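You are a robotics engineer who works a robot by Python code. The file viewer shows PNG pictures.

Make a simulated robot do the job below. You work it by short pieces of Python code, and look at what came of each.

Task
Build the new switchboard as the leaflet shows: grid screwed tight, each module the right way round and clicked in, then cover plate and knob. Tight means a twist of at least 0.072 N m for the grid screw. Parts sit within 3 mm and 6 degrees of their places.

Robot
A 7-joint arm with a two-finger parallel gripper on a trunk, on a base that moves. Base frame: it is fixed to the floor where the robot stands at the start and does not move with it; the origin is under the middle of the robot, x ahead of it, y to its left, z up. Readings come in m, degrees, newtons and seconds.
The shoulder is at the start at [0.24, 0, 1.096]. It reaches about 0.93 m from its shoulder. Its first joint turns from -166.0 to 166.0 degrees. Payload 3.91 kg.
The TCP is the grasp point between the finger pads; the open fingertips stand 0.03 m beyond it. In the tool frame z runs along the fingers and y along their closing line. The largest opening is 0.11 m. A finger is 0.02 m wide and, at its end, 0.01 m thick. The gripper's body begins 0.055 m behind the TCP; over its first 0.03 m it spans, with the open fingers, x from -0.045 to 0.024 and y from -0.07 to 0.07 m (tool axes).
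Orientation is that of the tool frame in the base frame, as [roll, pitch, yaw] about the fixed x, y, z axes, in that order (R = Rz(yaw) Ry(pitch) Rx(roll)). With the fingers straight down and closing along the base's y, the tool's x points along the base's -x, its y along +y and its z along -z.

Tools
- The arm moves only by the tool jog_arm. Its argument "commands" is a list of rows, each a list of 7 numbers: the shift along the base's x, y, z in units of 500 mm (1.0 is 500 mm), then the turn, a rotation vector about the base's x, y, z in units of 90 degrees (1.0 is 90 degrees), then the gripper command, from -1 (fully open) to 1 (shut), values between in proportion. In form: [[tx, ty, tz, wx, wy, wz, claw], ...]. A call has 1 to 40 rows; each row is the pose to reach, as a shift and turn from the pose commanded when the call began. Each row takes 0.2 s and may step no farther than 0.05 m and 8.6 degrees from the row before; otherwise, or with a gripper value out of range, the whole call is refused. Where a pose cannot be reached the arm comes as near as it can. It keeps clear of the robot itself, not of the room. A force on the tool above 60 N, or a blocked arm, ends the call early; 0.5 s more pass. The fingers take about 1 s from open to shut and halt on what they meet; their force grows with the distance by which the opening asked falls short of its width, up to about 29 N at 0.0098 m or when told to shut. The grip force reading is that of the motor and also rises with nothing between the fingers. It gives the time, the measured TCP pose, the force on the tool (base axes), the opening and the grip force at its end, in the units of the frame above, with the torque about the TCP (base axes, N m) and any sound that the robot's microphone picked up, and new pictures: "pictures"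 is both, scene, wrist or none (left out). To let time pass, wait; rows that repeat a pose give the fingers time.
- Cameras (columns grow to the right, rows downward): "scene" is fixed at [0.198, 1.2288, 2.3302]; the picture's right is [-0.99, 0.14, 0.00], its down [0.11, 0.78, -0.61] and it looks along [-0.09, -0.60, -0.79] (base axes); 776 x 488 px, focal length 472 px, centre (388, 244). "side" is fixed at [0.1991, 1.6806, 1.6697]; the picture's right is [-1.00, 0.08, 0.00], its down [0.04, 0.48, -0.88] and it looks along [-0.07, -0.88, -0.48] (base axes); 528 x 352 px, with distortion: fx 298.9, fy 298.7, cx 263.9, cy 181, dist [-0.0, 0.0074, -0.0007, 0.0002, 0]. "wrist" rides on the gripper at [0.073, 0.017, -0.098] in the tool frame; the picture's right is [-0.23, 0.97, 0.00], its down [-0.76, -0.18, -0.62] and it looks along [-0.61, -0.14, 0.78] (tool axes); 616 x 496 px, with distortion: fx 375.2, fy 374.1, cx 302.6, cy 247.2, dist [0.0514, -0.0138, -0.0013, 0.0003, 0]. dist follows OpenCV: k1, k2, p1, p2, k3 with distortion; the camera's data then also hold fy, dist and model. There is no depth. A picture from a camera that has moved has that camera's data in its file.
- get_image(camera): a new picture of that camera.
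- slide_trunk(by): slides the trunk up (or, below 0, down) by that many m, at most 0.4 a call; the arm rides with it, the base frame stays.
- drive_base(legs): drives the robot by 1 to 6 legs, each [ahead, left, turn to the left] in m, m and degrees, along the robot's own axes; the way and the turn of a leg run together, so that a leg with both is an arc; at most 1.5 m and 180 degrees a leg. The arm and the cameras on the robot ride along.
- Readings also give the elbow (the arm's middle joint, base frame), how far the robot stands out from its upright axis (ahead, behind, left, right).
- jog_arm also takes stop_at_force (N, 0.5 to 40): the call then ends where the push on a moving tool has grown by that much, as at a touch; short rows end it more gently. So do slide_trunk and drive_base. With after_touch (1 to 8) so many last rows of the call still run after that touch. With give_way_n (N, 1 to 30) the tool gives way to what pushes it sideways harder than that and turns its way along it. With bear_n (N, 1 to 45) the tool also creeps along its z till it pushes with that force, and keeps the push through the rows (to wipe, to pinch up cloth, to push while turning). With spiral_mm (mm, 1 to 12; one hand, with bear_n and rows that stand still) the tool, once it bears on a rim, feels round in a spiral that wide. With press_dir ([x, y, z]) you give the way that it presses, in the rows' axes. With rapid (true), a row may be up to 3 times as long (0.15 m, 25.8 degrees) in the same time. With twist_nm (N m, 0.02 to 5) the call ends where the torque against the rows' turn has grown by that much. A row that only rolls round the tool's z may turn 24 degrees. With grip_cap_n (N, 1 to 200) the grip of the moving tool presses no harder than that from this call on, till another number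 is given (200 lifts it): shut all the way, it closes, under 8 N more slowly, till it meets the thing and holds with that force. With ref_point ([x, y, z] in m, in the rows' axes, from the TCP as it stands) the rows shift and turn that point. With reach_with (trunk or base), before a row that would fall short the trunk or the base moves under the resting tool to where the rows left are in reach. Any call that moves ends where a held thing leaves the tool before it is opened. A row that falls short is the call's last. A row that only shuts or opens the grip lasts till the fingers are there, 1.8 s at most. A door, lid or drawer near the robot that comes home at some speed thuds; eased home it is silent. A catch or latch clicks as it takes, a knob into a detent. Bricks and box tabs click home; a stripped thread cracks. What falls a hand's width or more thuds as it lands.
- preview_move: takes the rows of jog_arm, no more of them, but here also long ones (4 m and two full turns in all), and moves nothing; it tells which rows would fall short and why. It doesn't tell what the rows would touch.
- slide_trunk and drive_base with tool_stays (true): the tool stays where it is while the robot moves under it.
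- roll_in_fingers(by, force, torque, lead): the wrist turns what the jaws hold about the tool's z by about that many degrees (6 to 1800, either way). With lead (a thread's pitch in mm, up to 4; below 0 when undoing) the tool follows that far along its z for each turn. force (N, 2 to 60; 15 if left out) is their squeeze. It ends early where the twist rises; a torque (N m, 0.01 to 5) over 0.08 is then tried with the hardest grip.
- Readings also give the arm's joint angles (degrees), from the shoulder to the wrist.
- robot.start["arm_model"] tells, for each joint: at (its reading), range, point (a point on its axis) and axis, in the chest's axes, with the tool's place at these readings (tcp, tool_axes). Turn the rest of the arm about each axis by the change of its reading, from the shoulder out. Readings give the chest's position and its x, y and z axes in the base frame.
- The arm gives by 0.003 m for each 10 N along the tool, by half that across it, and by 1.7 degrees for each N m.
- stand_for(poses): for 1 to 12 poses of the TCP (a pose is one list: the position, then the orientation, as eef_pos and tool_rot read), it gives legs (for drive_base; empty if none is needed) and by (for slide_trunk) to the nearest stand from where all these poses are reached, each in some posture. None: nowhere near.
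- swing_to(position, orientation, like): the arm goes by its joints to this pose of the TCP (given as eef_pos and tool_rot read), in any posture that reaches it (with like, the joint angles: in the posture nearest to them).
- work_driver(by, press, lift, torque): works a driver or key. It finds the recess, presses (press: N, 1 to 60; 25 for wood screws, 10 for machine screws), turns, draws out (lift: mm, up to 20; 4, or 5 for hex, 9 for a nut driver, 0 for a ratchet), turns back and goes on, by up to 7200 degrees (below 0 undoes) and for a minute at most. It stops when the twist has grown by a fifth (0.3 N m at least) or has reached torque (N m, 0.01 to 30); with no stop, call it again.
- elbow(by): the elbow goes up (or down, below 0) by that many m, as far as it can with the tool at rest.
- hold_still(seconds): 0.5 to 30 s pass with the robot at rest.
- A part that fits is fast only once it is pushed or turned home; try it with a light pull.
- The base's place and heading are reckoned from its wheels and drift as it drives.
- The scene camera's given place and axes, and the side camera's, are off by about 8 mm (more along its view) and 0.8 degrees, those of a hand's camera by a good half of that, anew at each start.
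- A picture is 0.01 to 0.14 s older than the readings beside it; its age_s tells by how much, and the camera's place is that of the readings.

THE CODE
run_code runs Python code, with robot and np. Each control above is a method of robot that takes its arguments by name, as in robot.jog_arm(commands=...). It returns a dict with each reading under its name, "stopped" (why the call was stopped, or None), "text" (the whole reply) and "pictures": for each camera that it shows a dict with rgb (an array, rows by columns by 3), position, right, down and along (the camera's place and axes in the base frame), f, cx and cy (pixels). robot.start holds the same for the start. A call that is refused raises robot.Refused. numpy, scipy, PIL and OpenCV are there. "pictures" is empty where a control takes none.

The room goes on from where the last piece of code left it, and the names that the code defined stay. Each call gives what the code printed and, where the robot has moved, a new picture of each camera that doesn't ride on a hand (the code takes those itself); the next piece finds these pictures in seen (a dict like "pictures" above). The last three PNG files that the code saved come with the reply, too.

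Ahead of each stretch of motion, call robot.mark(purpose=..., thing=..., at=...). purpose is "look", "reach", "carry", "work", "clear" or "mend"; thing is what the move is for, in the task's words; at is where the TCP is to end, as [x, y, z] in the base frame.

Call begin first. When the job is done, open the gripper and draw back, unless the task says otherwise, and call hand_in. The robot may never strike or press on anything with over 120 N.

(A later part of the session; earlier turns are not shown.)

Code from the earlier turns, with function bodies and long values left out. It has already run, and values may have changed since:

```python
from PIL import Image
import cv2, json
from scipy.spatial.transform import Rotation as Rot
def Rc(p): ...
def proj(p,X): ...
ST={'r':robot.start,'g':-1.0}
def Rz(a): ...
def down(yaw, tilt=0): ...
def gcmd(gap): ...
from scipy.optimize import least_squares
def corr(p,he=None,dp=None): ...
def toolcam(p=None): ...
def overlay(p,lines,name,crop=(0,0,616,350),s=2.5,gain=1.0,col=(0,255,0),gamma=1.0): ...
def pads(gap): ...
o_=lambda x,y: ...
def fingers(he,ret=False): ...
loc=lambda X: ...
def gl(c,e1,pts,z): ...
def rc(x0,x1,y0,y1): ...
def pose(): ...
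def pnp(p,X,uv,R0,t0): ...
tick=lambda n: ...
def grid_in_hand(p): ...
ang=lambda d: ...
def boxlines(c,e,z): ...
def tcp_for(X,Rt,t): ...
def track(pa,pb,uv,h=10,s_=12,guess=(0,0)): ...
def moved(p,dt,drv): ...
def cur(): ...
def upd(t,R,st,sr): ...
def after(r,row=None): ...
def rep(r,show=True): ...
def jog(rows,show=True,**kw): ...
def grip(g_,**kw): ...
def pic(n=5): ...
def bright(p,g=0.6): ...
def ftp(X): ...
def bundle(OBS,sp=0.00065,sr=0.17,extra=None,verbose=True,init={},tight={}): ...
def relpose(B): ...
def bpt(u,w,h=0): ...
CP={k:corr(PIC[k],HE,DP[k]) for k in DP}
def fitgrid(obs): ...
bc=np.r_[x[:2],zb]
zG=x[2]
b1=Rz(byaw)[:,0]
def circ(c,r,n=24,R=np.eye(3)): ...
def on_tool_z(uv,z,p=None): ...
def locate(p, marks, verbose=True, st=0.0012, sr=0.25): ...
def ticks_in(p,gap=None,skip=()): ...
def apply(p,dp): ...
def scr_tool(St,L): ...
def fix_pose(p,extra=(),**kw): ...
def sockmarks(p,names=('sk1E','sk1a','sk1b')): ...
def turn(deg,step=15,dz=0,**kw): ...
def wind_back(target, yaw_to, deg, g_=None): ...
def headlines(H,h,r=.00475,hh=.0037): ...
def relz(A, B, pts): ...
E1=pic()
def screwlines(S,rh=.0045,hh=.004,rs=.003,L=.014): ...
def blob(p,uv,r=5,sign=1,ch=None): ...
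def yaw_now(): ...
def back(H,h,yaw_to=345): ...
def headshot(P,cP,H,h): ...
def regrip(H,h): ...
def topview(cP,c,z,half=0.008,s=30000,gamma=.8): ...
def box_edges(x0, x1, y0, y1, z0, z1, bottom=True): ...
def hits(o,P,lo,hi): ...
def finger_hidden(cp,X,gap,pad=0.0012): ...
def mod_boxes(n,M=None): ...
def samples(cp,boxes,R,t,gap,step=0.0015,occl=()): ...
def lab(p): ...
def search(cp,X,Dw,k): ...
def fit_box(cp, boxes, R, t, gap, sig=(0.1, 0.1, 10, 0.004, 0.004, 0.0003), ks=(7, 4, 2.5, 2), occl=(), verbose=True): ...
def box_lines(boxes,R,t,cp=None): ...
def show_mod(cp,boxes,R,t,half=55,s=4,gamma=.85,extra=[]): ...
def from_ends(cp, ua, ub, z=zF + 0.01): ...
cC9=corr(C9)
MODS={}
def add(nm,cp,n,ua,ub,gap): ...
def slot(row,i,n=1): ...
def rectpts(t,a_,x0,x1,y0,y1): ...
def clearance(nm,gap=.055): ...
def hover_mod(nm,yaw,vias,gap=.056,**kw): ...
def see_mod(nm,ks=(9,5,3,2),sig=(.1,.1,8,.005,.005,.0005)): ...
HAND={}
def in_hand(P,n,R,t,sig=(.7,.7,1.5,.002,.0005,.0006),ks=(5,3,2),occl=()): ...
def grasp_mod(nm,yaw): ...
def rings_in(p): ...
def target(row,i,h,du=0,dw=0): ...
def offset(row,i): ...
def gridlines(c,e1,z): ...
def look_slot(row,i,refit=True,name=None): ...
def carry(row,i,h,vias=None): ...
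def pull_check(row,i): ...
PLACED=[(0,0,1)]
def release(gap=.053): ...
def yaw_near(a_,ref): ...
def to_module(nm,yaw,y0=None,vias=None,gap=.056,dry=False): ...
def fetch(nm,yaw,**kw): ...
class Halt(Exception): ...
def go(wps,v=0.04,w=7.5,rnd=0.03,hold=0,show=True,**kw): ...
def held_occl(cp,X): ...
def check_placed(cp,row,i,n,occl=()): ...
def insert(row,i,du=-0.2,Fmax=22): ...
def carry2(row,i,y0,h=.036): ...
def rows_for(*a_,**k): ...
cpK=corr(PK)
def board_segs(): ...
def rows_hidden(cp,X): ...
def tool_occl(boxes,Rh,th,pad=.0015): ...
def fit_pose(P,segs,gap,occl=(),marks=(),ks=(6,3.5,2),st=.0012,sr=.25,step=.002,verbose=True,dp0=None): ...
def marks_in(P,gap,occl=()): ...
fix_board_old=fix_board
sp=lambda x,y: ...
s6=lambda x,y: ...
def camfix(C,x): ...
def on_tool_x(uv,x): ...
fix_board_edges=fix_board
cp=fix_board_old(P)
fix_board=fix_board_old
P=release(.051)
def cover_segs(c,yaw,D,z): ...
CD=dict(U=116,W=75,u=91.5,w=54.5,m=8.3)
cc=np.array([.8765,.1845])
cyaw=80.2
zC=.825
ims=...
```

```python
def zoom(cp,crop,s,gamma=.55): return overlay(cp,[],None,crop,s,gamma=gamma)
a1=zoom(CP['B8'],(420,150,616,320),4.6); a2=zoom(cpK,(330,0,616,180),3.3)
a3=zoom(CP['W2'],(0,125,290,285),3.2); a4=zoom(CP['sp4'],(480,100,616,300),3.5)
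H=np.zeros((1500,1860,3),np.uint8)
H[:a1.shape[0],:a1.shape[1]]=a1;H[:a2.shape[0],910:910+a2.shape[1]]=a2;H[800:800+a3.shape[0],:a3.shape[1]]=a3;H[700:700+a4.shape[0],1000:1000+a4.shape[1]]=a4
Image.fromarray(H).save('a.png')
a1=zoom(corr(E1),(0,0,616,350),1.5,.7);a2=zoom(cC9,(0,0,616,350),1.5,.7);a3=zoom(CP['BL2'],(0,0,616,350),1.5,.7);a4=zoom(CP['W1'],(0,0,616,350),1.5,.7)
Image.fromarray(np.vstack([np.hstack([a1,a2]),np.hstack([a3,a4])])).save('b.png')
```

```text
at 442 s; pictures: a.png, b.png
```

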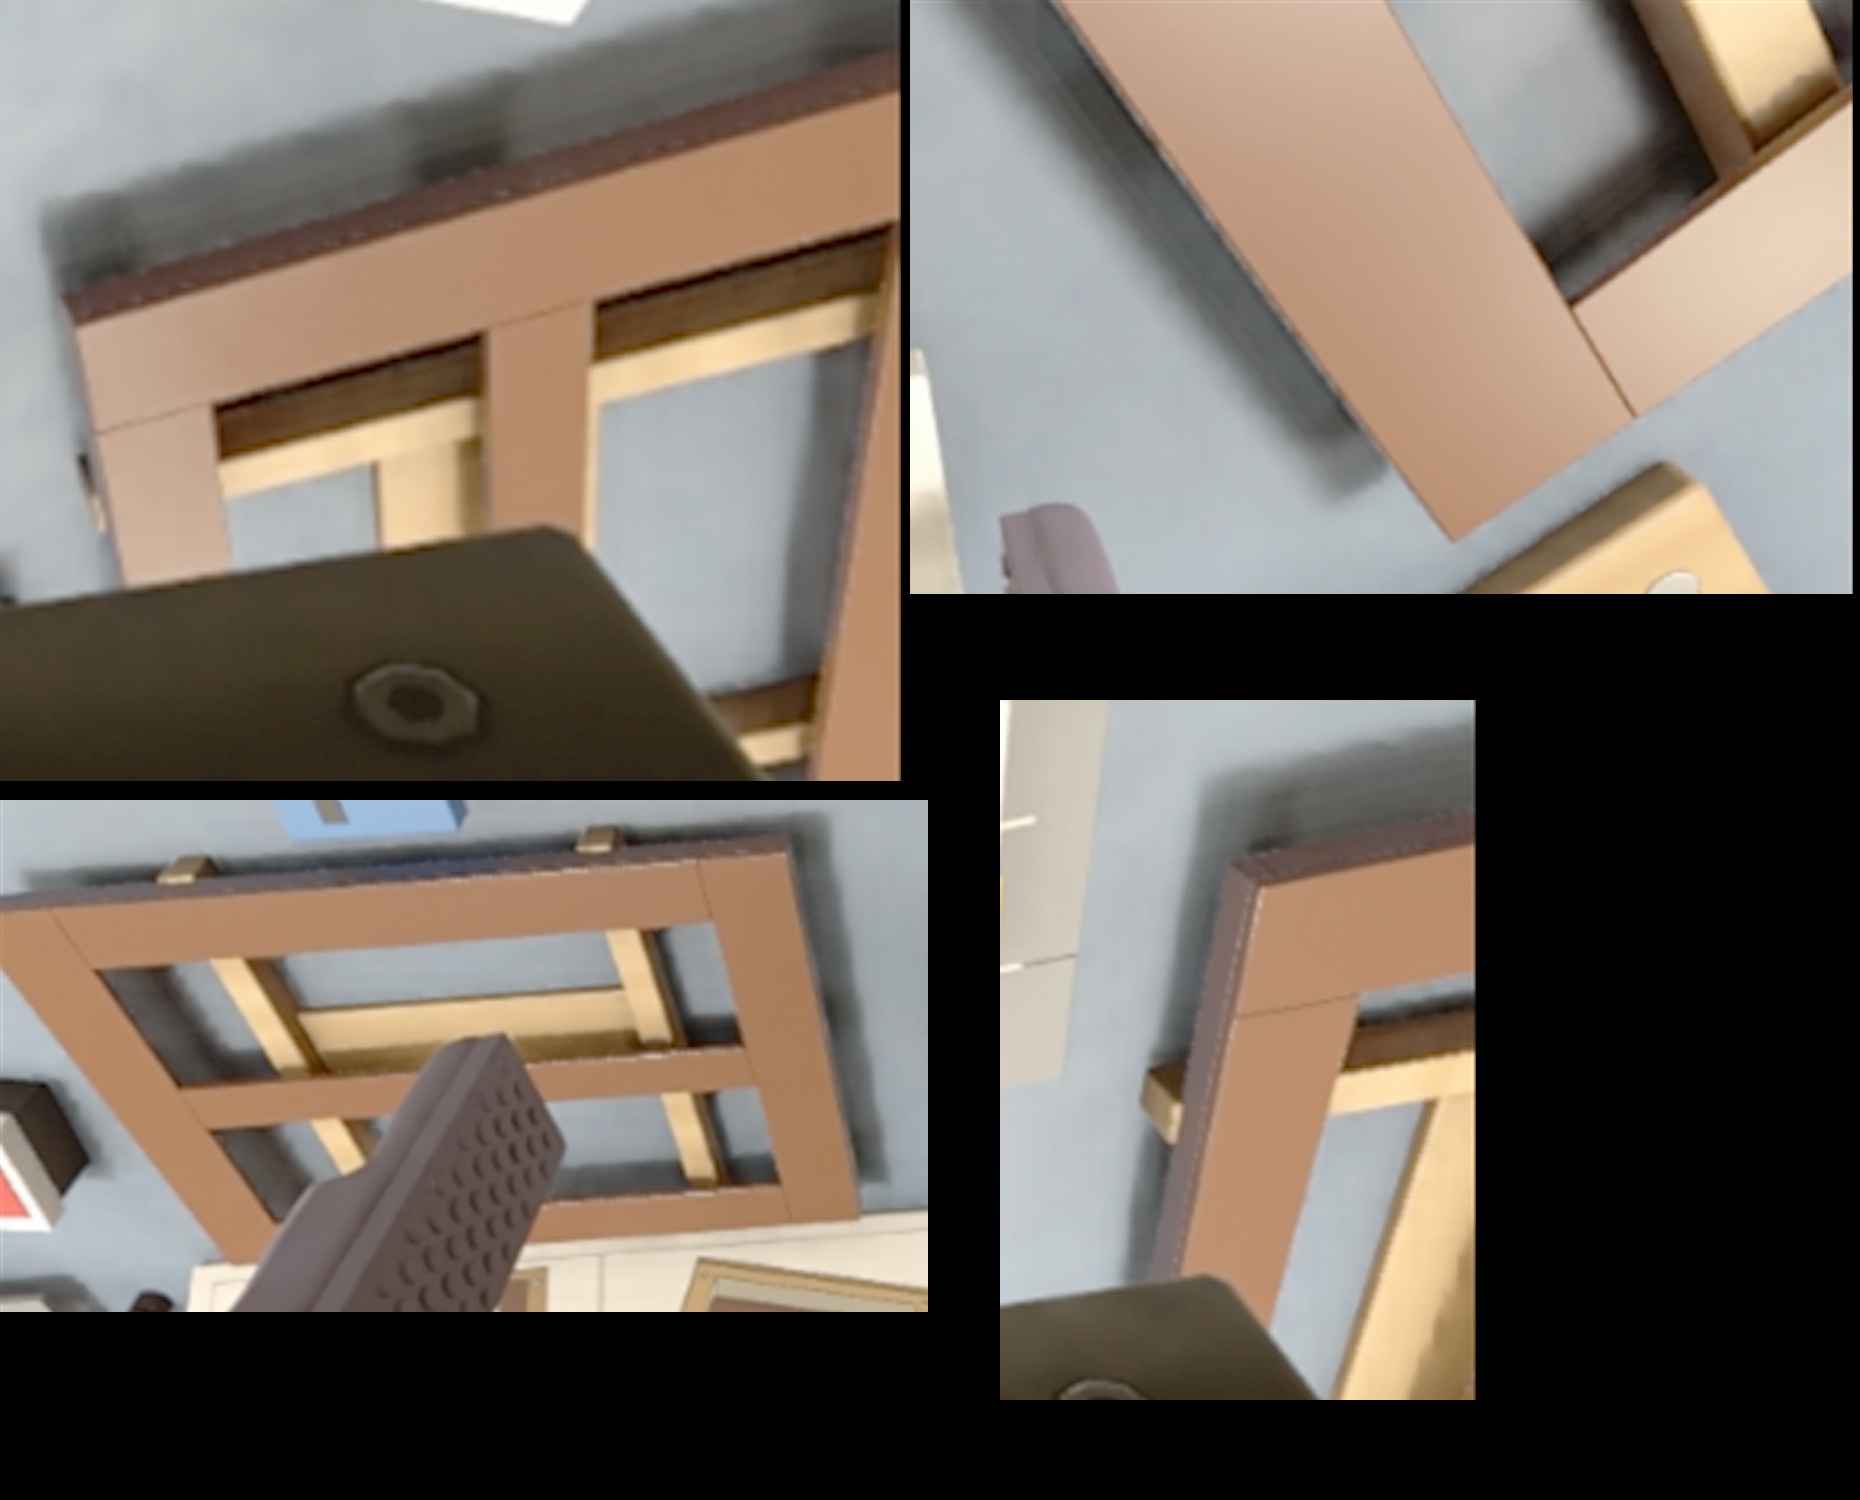

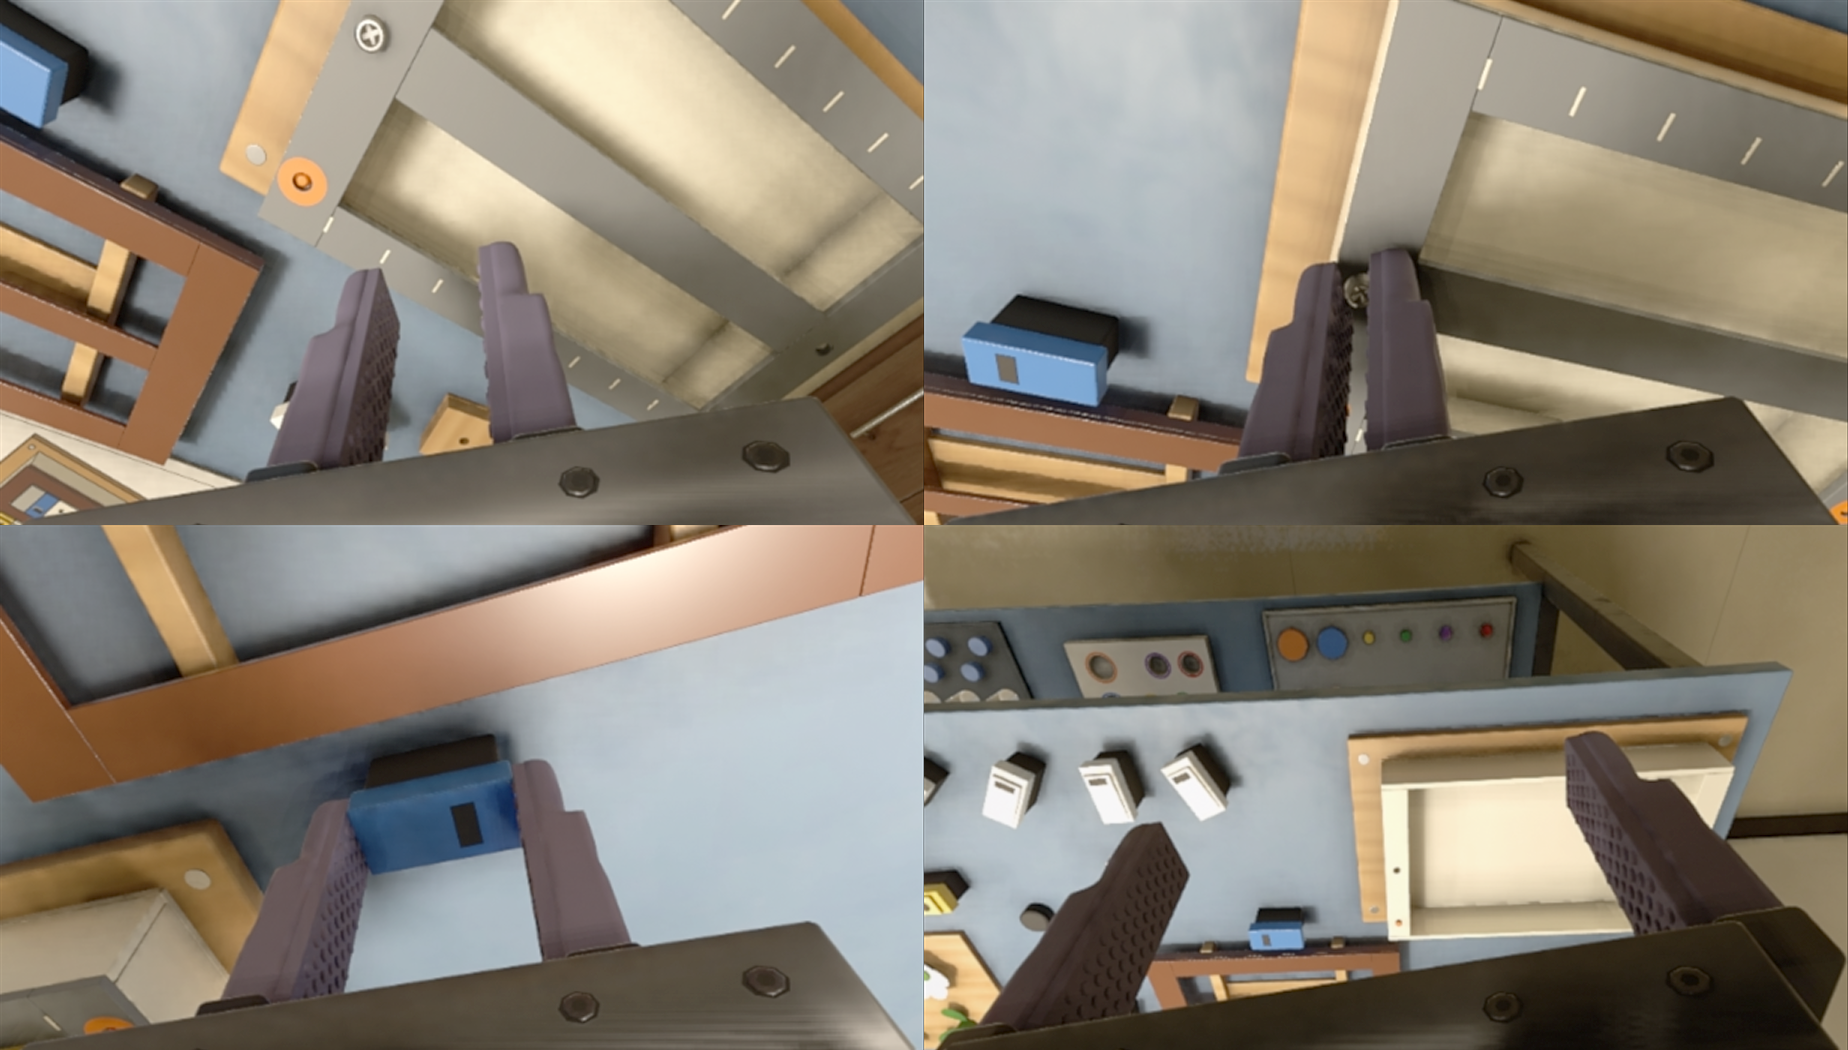

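```python
def cover_model(D):
    # segments in the cover's frame (mm): top face at z=0; (A,B,outward normal of the side face,name,is_lower)
    S=[]
    for nm,(ua,ub,wa,wb),sg,T in(('o',(-D['U'],D['U'],-D['W'],D['W']),1,D['T']),('n',(-D['u'],D['u'],D['m'],D['w']),-1,D['t']),('f',(-D['u'],D['u'],-D['w'],-D['m']),-1,D['t'])):
        q=[(ua,wa),(ub,wa),(ub,wb),(ua,wb)];N=[(0,-1),(1,0),(0,1),(-1,0)]
        for k in range(4):
            for low in(0,1):
                S.append((np.r_[q[k],-T*low]*1e-3,np.r_[q[(k+1)%4],-T*low]*1e-3,np.r_[N[k],0]*sg,nm+str(k)+'_'*low,low))
    return S
def cover_samples(cp,D,R,t,gap,occl=(),step=.003,n_of=None):
    o=(cp['position']-t)@R;idx=[];ss=[];S=cover_model(D)
    for i,(A,B,N,nm,low) in enumerate(S):
        L=np.linalg.norm(B-A);s=np.linspace(.004/L,1-.004/L,max(2,int(L/step)));p=A+s[:,None]*(B-A);v=o-p;v/=np.linalg.norm(v,axis=1)[:,None];c=v@N
        X=p@R.T+t;w=X-cp['position'];z=w@cp['along'];k=(z>.02)&(np.hypot(w@cp['right'],w@cp['down'])<1.15*z)
        wpx=np.abs(c)*(D['T'] if nm[0]=='o' else D['t'])*1e-3/np.maximum(z,.02)*375
        if low: k&=(c>0)&(wpx>.0)
        else: k&=(c<0)|(wpx>3.0)
        if k.any():
            kk=np.where(k)[0];h=finger_hidden(cp,X[kk],gap,pad=.002)
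            for fn in occl: h|=fn(cp,X[kk])
            kk=kk[~h];idx+=[i]*len(kk);ss+=list(s[kk])
    return np.array(idx,int),np.array(ss)
def cover_pts(D,idx,ss):
    S=cover_model(D);A=np.array([s[0] for s in S])[idx];B=np.array([s[1] for s in S])[idx];d=B-A
    return A+ss[:,None]*d,d/np.linalg.norm(d,axis=1)[:,None]
def shift_cam(cp,x):
    q=dict(cp);D_=Rot.from_rotvec(x[:3]).as_matrix();c=cp['position']+cp['along']*.12;q['position']=c+D_@(cp['position']-c)+x[3:];q['right'],q['down'],q['along']=(D_@Rc(cp)).T;return q
views=[('W2',CP['W2'],.11),('B8',CP['B8'],.056),('K1',cpK,.056),('BL1',CP['BL1'],.056),('BL2',CP['BL2'],.043),('E1',corr(E1),.036),('sp4',CP['sp4'],.043),('sp3',CP['sp3'],.043)]
keys=['U','W','u','w','m','T','t'];CD=dict(U=115,W=73.5,u=91.5,w=54,m=8.5,T=11,t=2.5)
x=np.r_[.8775,.1845,.8255,80.2,[CD[k] for k in keys],np.zeros(6*len(views))];x0=x.copy()
def unp(x): return Rz(x[3]),x[:3],dict(zip(keys,x[4:11]))
for k in(9,6,4,2.5,2):
    R,t,D=unp(x);obs=[]
    for vi,(nm,cp0,gap) in enumerate(views):
        cp=shift_cam(cp0,x[11+6*vi:17+6*vi]);idx,ss=cover_samples(cp,D,R,t,gap);p,d=cover_pts(D,idx,ss)
        tg,nr,ok,G=search(cp,p@R.T+t,d@R.T,k);obs.append((idx[ok],ss[ok],tg[ok],nr[ok],np.minimum(G[ok],10)/10))
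    c_=max(k/5,.5)
    def raws(x):
        R,t,D=unp(x);out=[]
        for vi,(idx,ss,tg,nr,w) in enumerate(obs):
            out.append(((proj(shift_cam(views[vi][1],x[11+6*vi:17+6*vi]),cover_pts(D,idx,ss)[0]@R.T+t)-tg)*nr).sum(1))
        return out
    def res(x):
        e=np.concatenate(raws(x))/c_;w=np.concatenate([o[4] for o in obs])
        return np.r_[np.sign(e)*np.sqrt(np.log1p(e*e))*w*.5,x[11:]/np.tile([np.radians(.15)]*3+[.0008]*3,len(views)),(x[4:11]-x0[4:11])/3]
    x=least_squares(res,x,x_scale=np.r_[[1e-3]*3,.1,[1]*7,[1e-3]*(6*len(views))],max_nfev=30).x
R,t,D=unp(x);print(t,x[3],{k:round(v,2) for k,v in D.items()})
S_=cover_model(D)
for vi,e in enumerate(raws(x)):
    print(views[vi][0],len(e),'inl %.2f'%(np.abs(e)<.8).mean(),np.degrees(x[11+6*vi:14+6*vi]).round(2),(x[14+6*vi:17+6*vi]*1e3).round(1),{S_[i][3]:round(float(np.median(e[obs[vi][0]==i])),1) for i in sorted(set(obs[vi][0]))})
CD=D;COV=(R,t.copy())
```

```text
[0.8772 0.1832 0.8238] 79.73386904426665 {'U': np.float64(115.86), 'W': np.float64(73.82), 'u': np.float64(90.64), 'w': np.float64(53.9), 'm': np.float64(8.18), 'T': np.float64(0.33), 't': np.float64(0.08)}
W2 407 inl 1.00 [ 0.02 -0.01 -0.14] [ 0.2 -0.   0.3] {'o0': -0.2, 'o1_': 0.0, 'o2_': 0.1, 'o3': 0.1, 'n0_': 0.1, 'n1': -0.2, 'n2': -0.1, 'n3_': -0.2, 'f0_': 0.3, 'f1': -0.1, 'f2': -0.0, 'f3_': -0.2}
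B8 106 inl 0.99 [ 0.05 -0.01  0.  ] [ 0.1 -0.  -0.2] {'o1_': -0.1, 'n0_': -0.1, 'n1': 0.2, 'n2': 0.0, 'f0_': -0.1, 'f1': 0.1, 'f2': -0.2}
K1 70 inl 1.00 [ 0.04  0.01 -0.03] [-0.   0.7  0. ] {'o1_': -0.0, 'o2': 0.1, 'n1': 0.0, 'n2_': -0.2}
BL1 146 inl 0.95 [0.01 0.03 0.09] [-0.2 -0.6 -0.2] {'o1': 0.2, 'o2': 0.0, 'n1_': -0.1, 'n2_': 0.1}
BL2 133 inl 0.99 [-0.02  0.03  0.06] [-0.7 -0.1 -0.1] {'o1': 0.1, 'o2': -0.0, 'n1_': -0.1, 'n2_': 0.1}
E1 218 inl 1.00 [-0.01  0.03  0.04] [ 0.2  0.  -0.1] {'o0': -0.1, 'o1_': -0.1, 'o2_': 0.0, 'n0_': -0.0, 'n1': 0.1, 'n2': -0.1, 'f0_': 0.1, 'f1': 0.0, 'f2': -0.1}
sp4 58 inl 1.00 [-0.03 -0.03  0.03] [0.1 0.2 0.2] {'o1_': 0.2, 'o2_': 0.1, 'n1': -0.7, 'n2': -0.2}
sp3 40 inl 1.00 [-0.03 -0.05  0.  ] [ 0.4 -0.2  0.3] {'o1_': -0.1, 'o2_': -0.0, 'n1': -0.1, 'n2': 0.1}
at 442 s; pictures: none, as the robot has not moved
```

```python
R,t=COV
def depth_profile(cp,A,B,zs=np.arange(-16,4,.25),s=(.1,.9)):
    Lb=cp['rgb'].astype(np.float32);out=[]
    for z in zs:
        p=(A+np.linspace(*s,60)[:,None]*(B-A))*1e-3+[0,0,z*1e-3];uv=proj(cp,p@R.T+t).astype(np.float32)
        out.append(cv2.remap(Lb,uv[None,:,0],uv[None,:,1],cv2.INTER_CUBIC)[0].mean(0))
    out=np.array(out);g=np.linalg.norm(np.gradient(np.log(out+8),axis=0),axis=1)
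    return [(float(zs[i]),round(float(g[i]),3)) for i in range(1,len(zs)-1) if g[i]>g[i-1] and g[i]>=g[i+1] and g[i]>.015]
cams={nm:shift_cam(cp0,x[11+6*vi:17+6*vi]) for vi,(nm,cp0,gap) in enumerate(views)}
U,W,u,w,m=[CD[k] for k in 'UWuwm']
print('B8 end',depth_profile(cams['B8'],np.array([U,-20,0]),np.array([U,70,0])))
print('sp4 side',depth_profile(cams['sp4'],np.array([U,W,0]),np.array([75,W,0])))
print('sp4 end',depth_profile(cams['sp4'],np.array([U,W,0]),np.array([U,50,0])))
print('W2 side',depth_profile(cams['W2'],np.array([40,W,0]),np.array([-40,W,0])))
print('E1 side',depth_profile(cams['E1'],np.array([40,W,0]),np.array([-10,W,0])))
print('BL2 inner',depth_profile(cams['BL2'],np.array([45,w,0]),np.array([-30,w,0])))
print('BL1 inner',depth_profile(cams['BL1'],np.array([45,w,0]),np.array([-30,w,0])))
print('K1 inner',depth_profile(cams['K1'],np.array([66,w,0]),np.array([55,w,0])))
print('W2 bar',depth_profile(cams['W2'],np.array([45,m,0]),np.array([20,m,0])))
print('E1 bar',depth_profile(cams['E1'],np.array([45,m,0]),np.array([20,m,0])))
```

```text
B8 end [(-10.5, 0.072), (-2.75, 0.053), (-0.75, 0.252)]
sp4 side [(-15.0, 0.031), (-11.25, 0.08), (-4.0, 0.063), (-2.25, 0.081), (-0.5, 0.165), (1.25, 0.04)]
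sp4 end [(-15.75, 0.049), (-11.5, 0.04), (-9.75, 0.018), (-2.0, 0.053), (-0.25, 0.216)]
W2 side [(-15.25, 0.039), (-14.75, 0.039), (-11.0, 0.081), (-0.75, 0.12), (2.75, 0.022)]
E1 side [(-13.25, 0.016), (-11.25, 0.16), (-9.0, 0.021), (-5.5, 0.016), (-3.75, 0.086), (-2.0, 0.116), (-0.5, 0.238), (1.5, 0.08)]
BL2 inner [(-11.75, 0.042), (-7.25, 0.037), (-4.75, 0.213), (-1.5, 0.041), (0.5, 0.08)]
BL1 inner [(-15.75, 0.037), (-15.0, 0.039), (-8.75, 0.032), (-4.75, 0.144), (1.0, 0.05)]
K1 inner [(-11.5, 0.11), (-8.5, 0.147), (-5.0, 0.114), (-3.5, 0.413), (-2.0, 0.109), (-0.25, 0.408), (1.75, 0.054)]
W2 bar [(-14.0, 0.123), (-8.25, 0.031), (-4.0, 0.021), (-0.75, 0.155), (2.75, 0.031)]
E1 bar [(-13.75, 0.023), (-13.0, 0.023), (-9.5, 0.095), (-7.5, 0.031), (-3.25, 0.035), (-1.75, 0.069), (-0.25, 0.329), (1.75, 0.122)]
at 442 s; pictures: none, as the robot has not moved
```

```python
CD.update(T=11.,t=3.2);UG=-.029
Rcv,tcv=COV;pg=tcv+Rcv@[UG,0,0]+[0,0,.0305-.0035];yc=ang(Rcv[:,0]);print(pg,yc)
t,R=cur();robot.mark(purpose='reach',thing='cover plate',at=pg.tolist())
go([(t+[0,0,.038],None),(np.r_[(t[:2]+pg[:2])/2,.935],down(yc)),(pg+[0,0,.06],down(yc),gcmd(.034)),(pg+[0,0,.02],down(yc),gcmd(.034))],v=0.042,w=8.2,rnd=0.02)
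def fit_cover(cp,R,t,gap,sig=(.05,.05,1,.002,.002,.0004),ks=(7,4,2.5,2),occl=(),verbose=True,tops=False):
    R0,t0=R.copy(),np.array(t,float);x=np.zeros(6);sg=np.r_[np.radians(sig[:3]),sig[3:]];S_=cover_model(CD)
    ps=lambda x:(Rot.from_rotvec(x[:3]).as_matrix()@R0,t0+x[3:])
    for k in ks:
        R,t=ps(x);idx,ss=cover_samples(cp,CD,R,t,gap,occl,step=.002)
        if tops: kk=idx%2==0;idx,ss=idx[kk],ss[kk]
        p,d=cover_pts(CD,idx,ss);tg,nr,ok,G=search(cp,p@R.T+t,d@R.T,k);p,tg,nr,w,idx=p[ok],tg[ok],nr[ok],np.minimum(G[ok],10)/10*np.where(idx[ok]%2,.5,1),idx[ok];c_=max(k/5,.5)
        def raw(x):
            R,t=ps(x);return ((proj(cp,p@R.T+t)-tg)*nr).sum(1)
        def res(x):
            e=raw(x)/c_;return np.r_[np.sign(e)*np.sqrt(np.log1p(e*e))*w*.5,x/sg]
        x=least_squares(res,x,x_scale=1e-3).x
    R,t=ps(x);e=raw(x);q=float((np.abs(e)<.8).mean())
    if verbose: print(' cover fit: n %d inl %.2f'%(len(e),q),'d',(x[3:]*1e3).round(2),'rot',np.degrees(x[:3]).round(2),{S_[i][3]:(round(float(np.median(e[idx==i])),1),int((idx==i).sum())) for i in sorted(set(idx))})
    return R,t,q
def cover_lines(cp,R,t,col=(0,255,255)):
    out=[]
    for A,B,N,nm,low in cover_model(CD):
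        if low: continue
        X=(A+np.linspace(0,1,25)[:,None]*(B-A))@R.T+t;w=X-cp['position'];z=w@cp['along'];k=(z>.02)&(np.hypot(w@cp['right'],w@cp['down'])<1.2*z)
        if k.sum()>1: out.append((list(X[k]),col))
    return out
V1=pic(5);cV1=corr(V1);Rcv,tcv,q=fit_cover(cV1,*COV,ST['r']['finger_gap'])
overlay(cV1,cover_lines(cV1,Rcv,tcv),'a.png',gamma=.8);tt,Rt_=cur();print('grip point in tool',(Rt_.T@(tcv+Rcv@[UG,0,0]-tt)*1e3).round(2))
```

```text
[0.872  0.1547 0.8508] 79.73386904426667
t 444.6 est [0.8723 0.1537 0.8755] yaw 79.87 lean [ 0.07 -0.18] F [-0.6, 0.3, 0.1] M [0.0, 0.02, 0.02] gap 0.0343 gf 0.0 q [-49, 89, 89, 88, 91, 91, 62] | stopped: None
 cover fit: n 374 inl 0.82 d [-0.33 -1.06  0.66] rot [-0.02 -0.01  0.01] {'o0': (-0.0, 54), 'o2': (0.0, 66), 'n0_': (-1.0, 60), 'n2_': (-0.5, 59), 'n3': (-0.5, 3), 'f0': (-0.2, 15), 'f0_': (-0.6, 24), 'f2': (-0.2, 71), 'f3': (0.0, 22)}
grip point in tool [-0.    0.65 51.1 ]
at 445 s; pictures: scene, side, a.png
```

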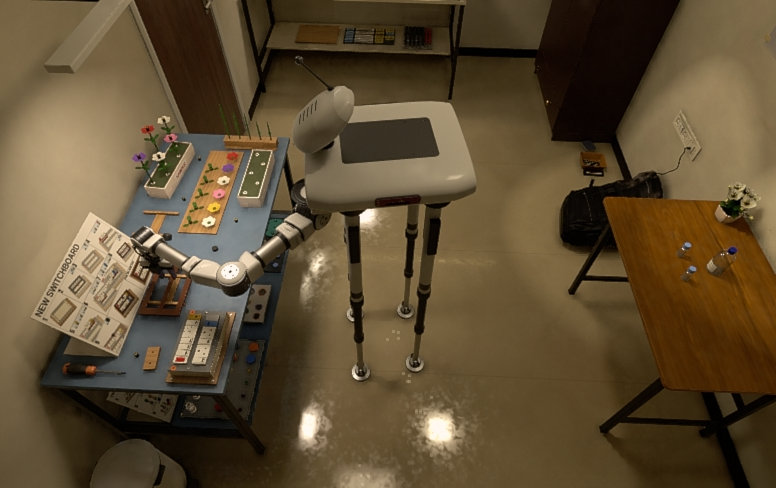

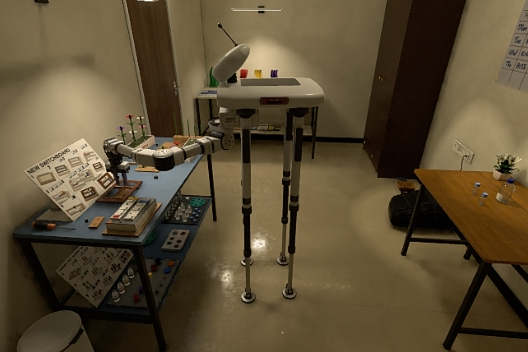

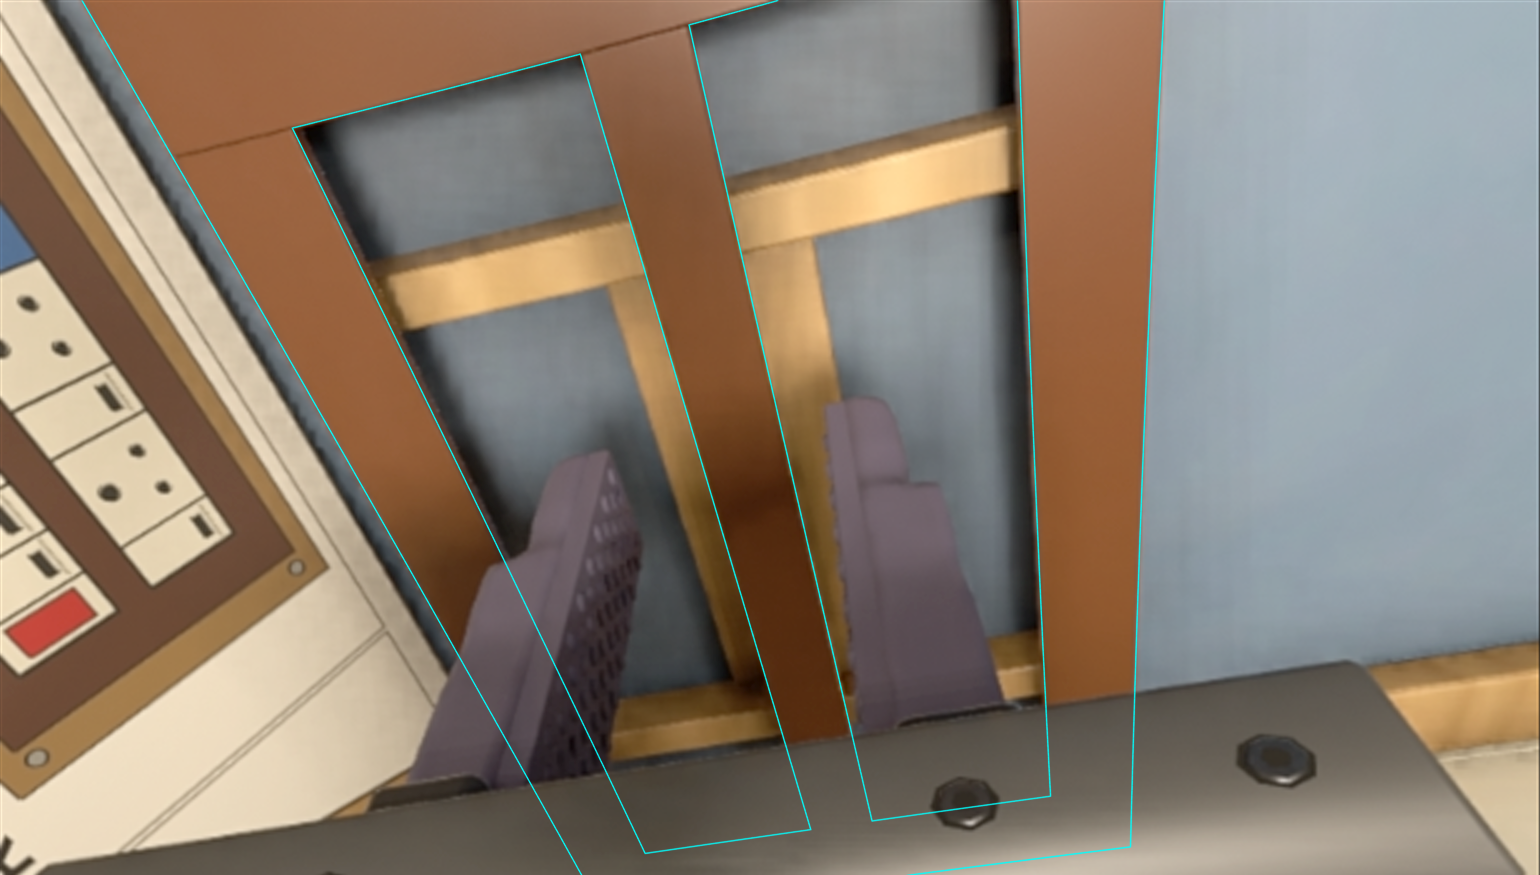

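```python
pg=tcv+Rcv@[UG,0,0]+[0,0,.0305-.0037];yc=ang(Rcv[:,0])
go([(pg+[0,0,.006],down(yc)),(pg,down(yc))],v=0.01,rnd=0.003)
V2=pic(5);cV2=corr(V2);Rcv,tcv,q=fit_cover(cV2,Rcv,tcv,ST['r']['finger_gap'],sig=(.1,.1,.5,.0015,.0015,.001),ks=(5,3,2))
overlay(cV2,cover_lines(cV2,Rcv,tcv),'a.png',gamma=.8);tt,Rt_=cur();print('grip point in tool',(Rt_.T@(tcv+Rcv@[UG,0,0]-tt)*1e3).round(2),'cover z',tcv[2], np.degrees(Rot.from_matrix(Rt_.T@Rcv@down(0)).as_rotvec()).round(2))
```

```text
t 445.7 est [0.8717 0.1537 0.8512] yaw 79.86 lean [0.14 0.28] F [0.5, 0.9, -0.5] M [0.0, -0.06, 0.02] gap 0.0343 gf 0.1 q [-49, 88, 90, 88, 93, 90, 62] | stopped: None
 cover fit: n 375 inl 0.77 d [0.31 0.61 0.32] rot [-0.02 -0.12 -0.02] {'o0': (-0.2, 51), 'o2': (0.1, 54), 'n0_': (-1.4, 60), 'n2_': (-0.3, 58), 'n3': (-0.5, 11), 'f0': (0.1, 32), 'f0_': (-0.3, 31), 'f2': (-0.4, 56), 'f3': (0.1, 22)}
grip point in tool [-0.46 -0.15 26.44] cover z 0.8247478113751923 [0.05 0.32 0.13]
at 446 s; pictures: scene, side, a.png
```

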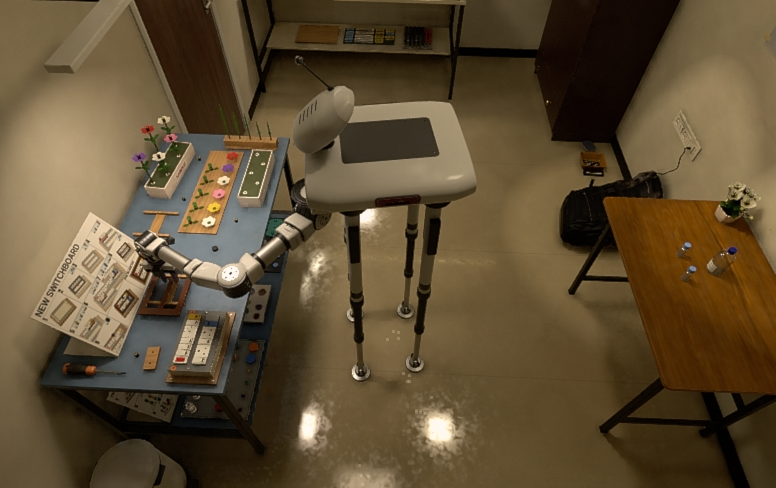

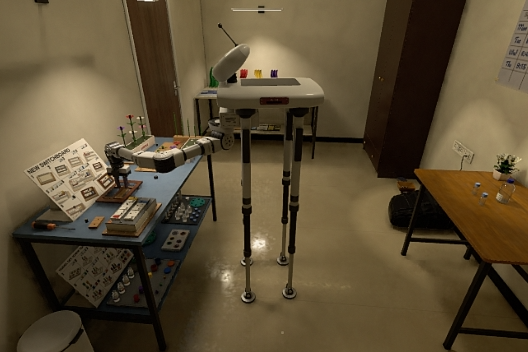

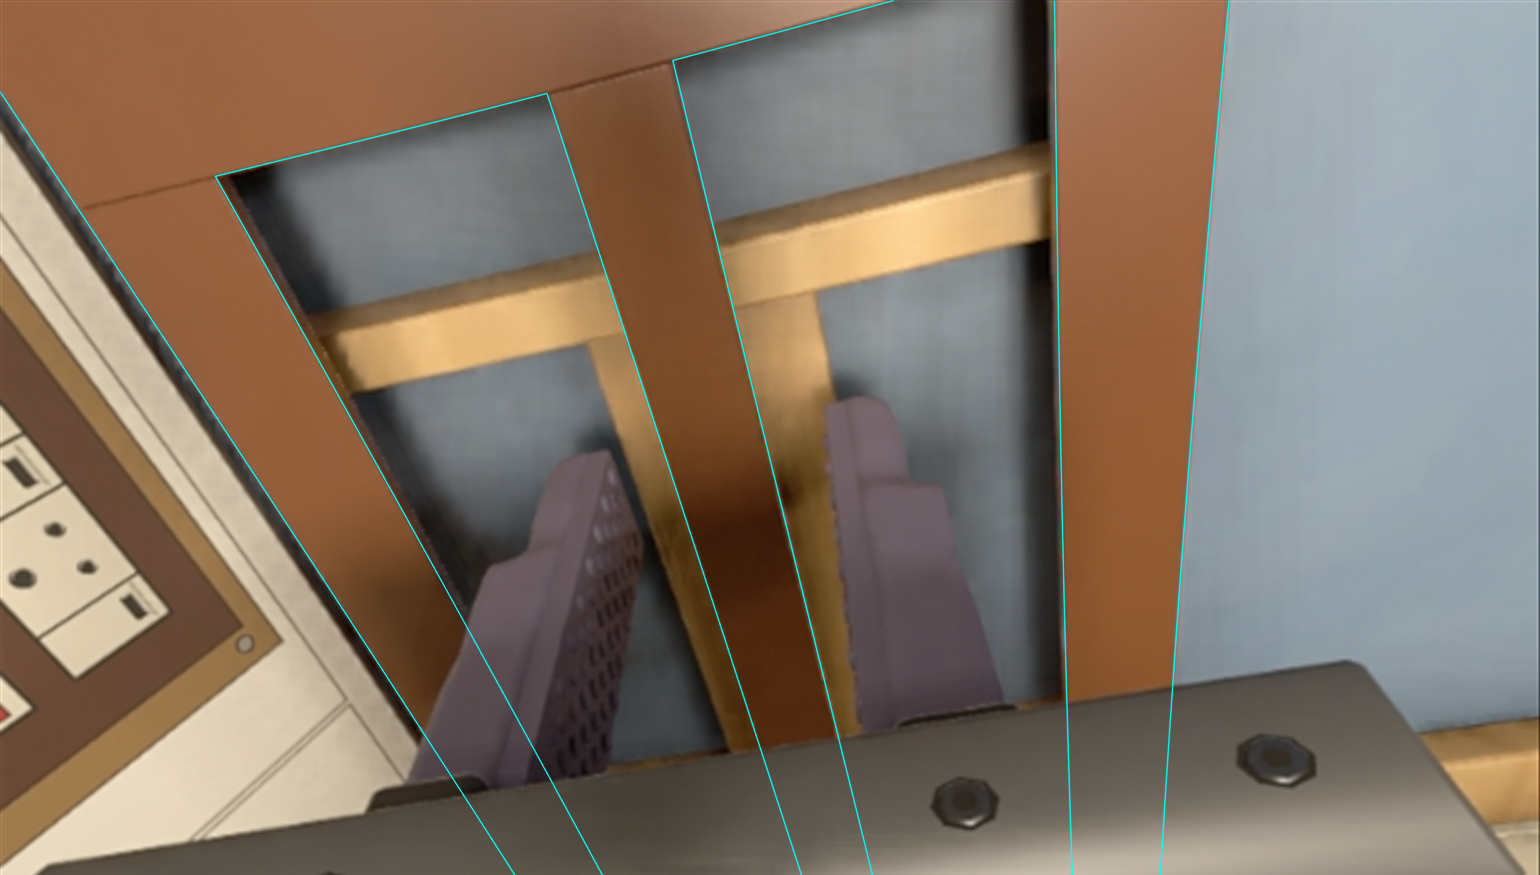

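```python
grip(1.0)
tt,Rt_=cur();Rh=Rt_.T@Rcv;th=Rt_.T@(tcv-tt)
V3=pic(5);q3=toolcam(V3);Rh,th,q=fit_cover(q3,Rh,th,ST['r']['finger_gap'],sig=(.3,.3,.5,.001,.001,.001),ks=(4,3,2))
print((th*1e3).round(2),np.degrees(Rot.from_matrix(Rh@down(0)).as_rotvec()).round(2))
overlay(q3,cover_lines(q3,Rh,th),'a.png',gamma=.8);
```

```text
t 446.5 est [0.8717 0.1537 0.8512] yaw 79.86 lean [0.14 0.28] F [0.6, -0.9, -0.8] M [0.01, 0.0, 0.0] gap 0.0151 gf 29.3 q [-49, 88, 91, 88, 93, 90, 61] | stopped: None
   > mean force: [-0.1, -0.26, -0.1]
 cover fit: n 339 inl 0.82 d [-0.02  0.36  0.01] rot [ 0.12 -0.08  0.03] {'o0': (-0.0, 61), 'o2': (0.0, 54), 'n0_': (-1.4, 24), 'n2_': (-0.3, 58), 'n3': (-0.5, 11), 'f0': (-0.1, 35), 'f0_': (-0.4, 40), 'f2': (-0.1, 34), 'f3': (0.1, 22)}
[-29.48   0.15  26.61] [0.17 0.24 0.16]
at 447 s; pictures: scene, side, a.png
```

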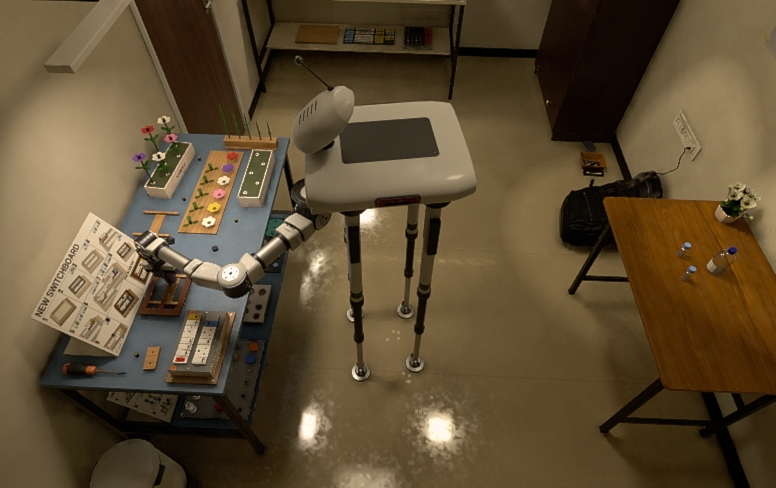

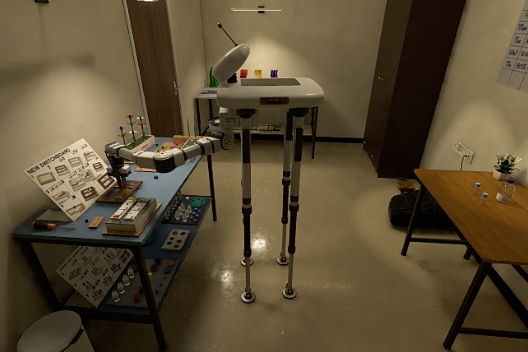

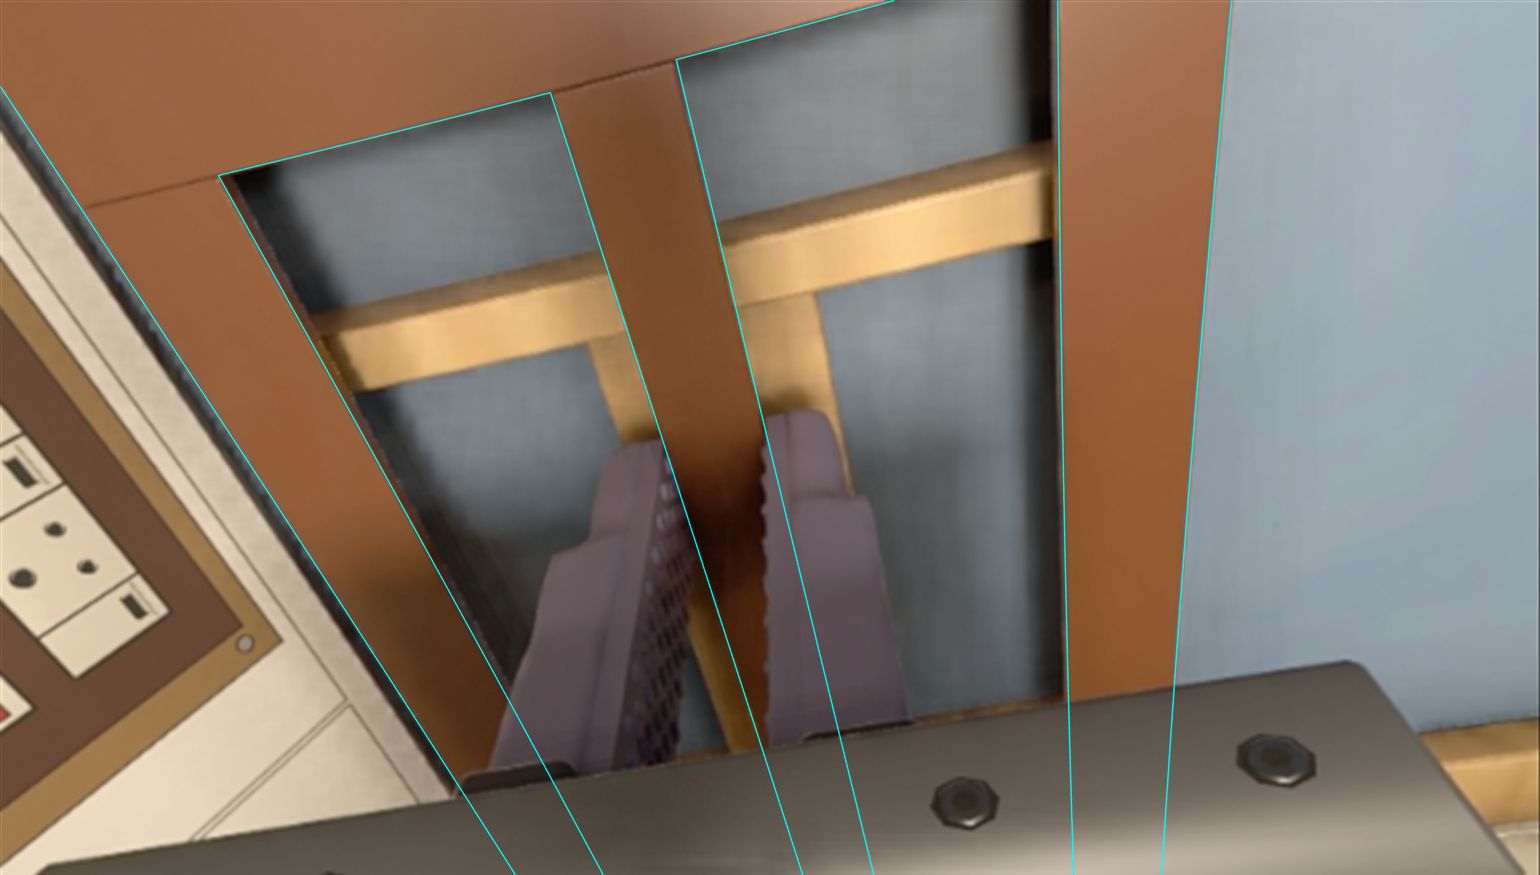

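```python
CH=dict(R=Rh,t=th);RB=Rz(ang(b1))
def cov_target(h,du=0,dw=0,dyaw=0):
    # h: height of the plate's top over the grid's top (m)
    Rt=Rz(dyaw)@RB@CH['R'].T;return bpt(du,dw)+[0,0,h]-Rt@CH['t'],Rt
robot.mark(purpose='carry',thing='cover plate',at=cov_target(.0142)[0].tolist())
t,R=cur();go([(t+[0,0,.004],None),(t+[0,0,.018],None)],v=0.007,rnd=0.001)
V4=pic(5);q4=toolcam(V4);Rh,th,q=fit_cover(q4,CH['R'],CH['t'],ST['r']['finger_gap'],sig=(.5,2,.5,.001,.001,.001),ks=(8,4,3,2))
print((th*1e3).round(2),np.degrees(Rot.from_matrix(Rh@down(0)).as_rotvec()).round(2))
overlay(q4,cover_lines(q4,Rh,th),'a.png',gamma=.8);
```

```text
t 447.5 est [0.8705 0.1539 0.8688] yaw 79.88 lean [0.17 0.33] F [-0.3, 0.4, -1.0] M [-0.01, 0.01, -0.03] gap 0.0151 gf 29.4 q [-49, 89, 89, 88, 91, 91, 61] | stopped: None
 cover fit: n 345 inl 0.70 d [0.07 0.17 0.18] rot [ 0.26  0.27 -0.06] {'o0': (-0.0, 61), 'o2': (0.0, 55), 'n0_': (-1.4, 24), 'n2_': (-1.5, 59), 'n3': (0.1, 11), 'f0': (0.2, 35), 'f0_': (-1.1, 40), 'f2': (0.0, 38), 'f3': (-0.0, 22)}
[-29.42   0.32  26.79] [0.43 0.5  0.1 ]
at 447 s; pictures: scene, side, a.png
```

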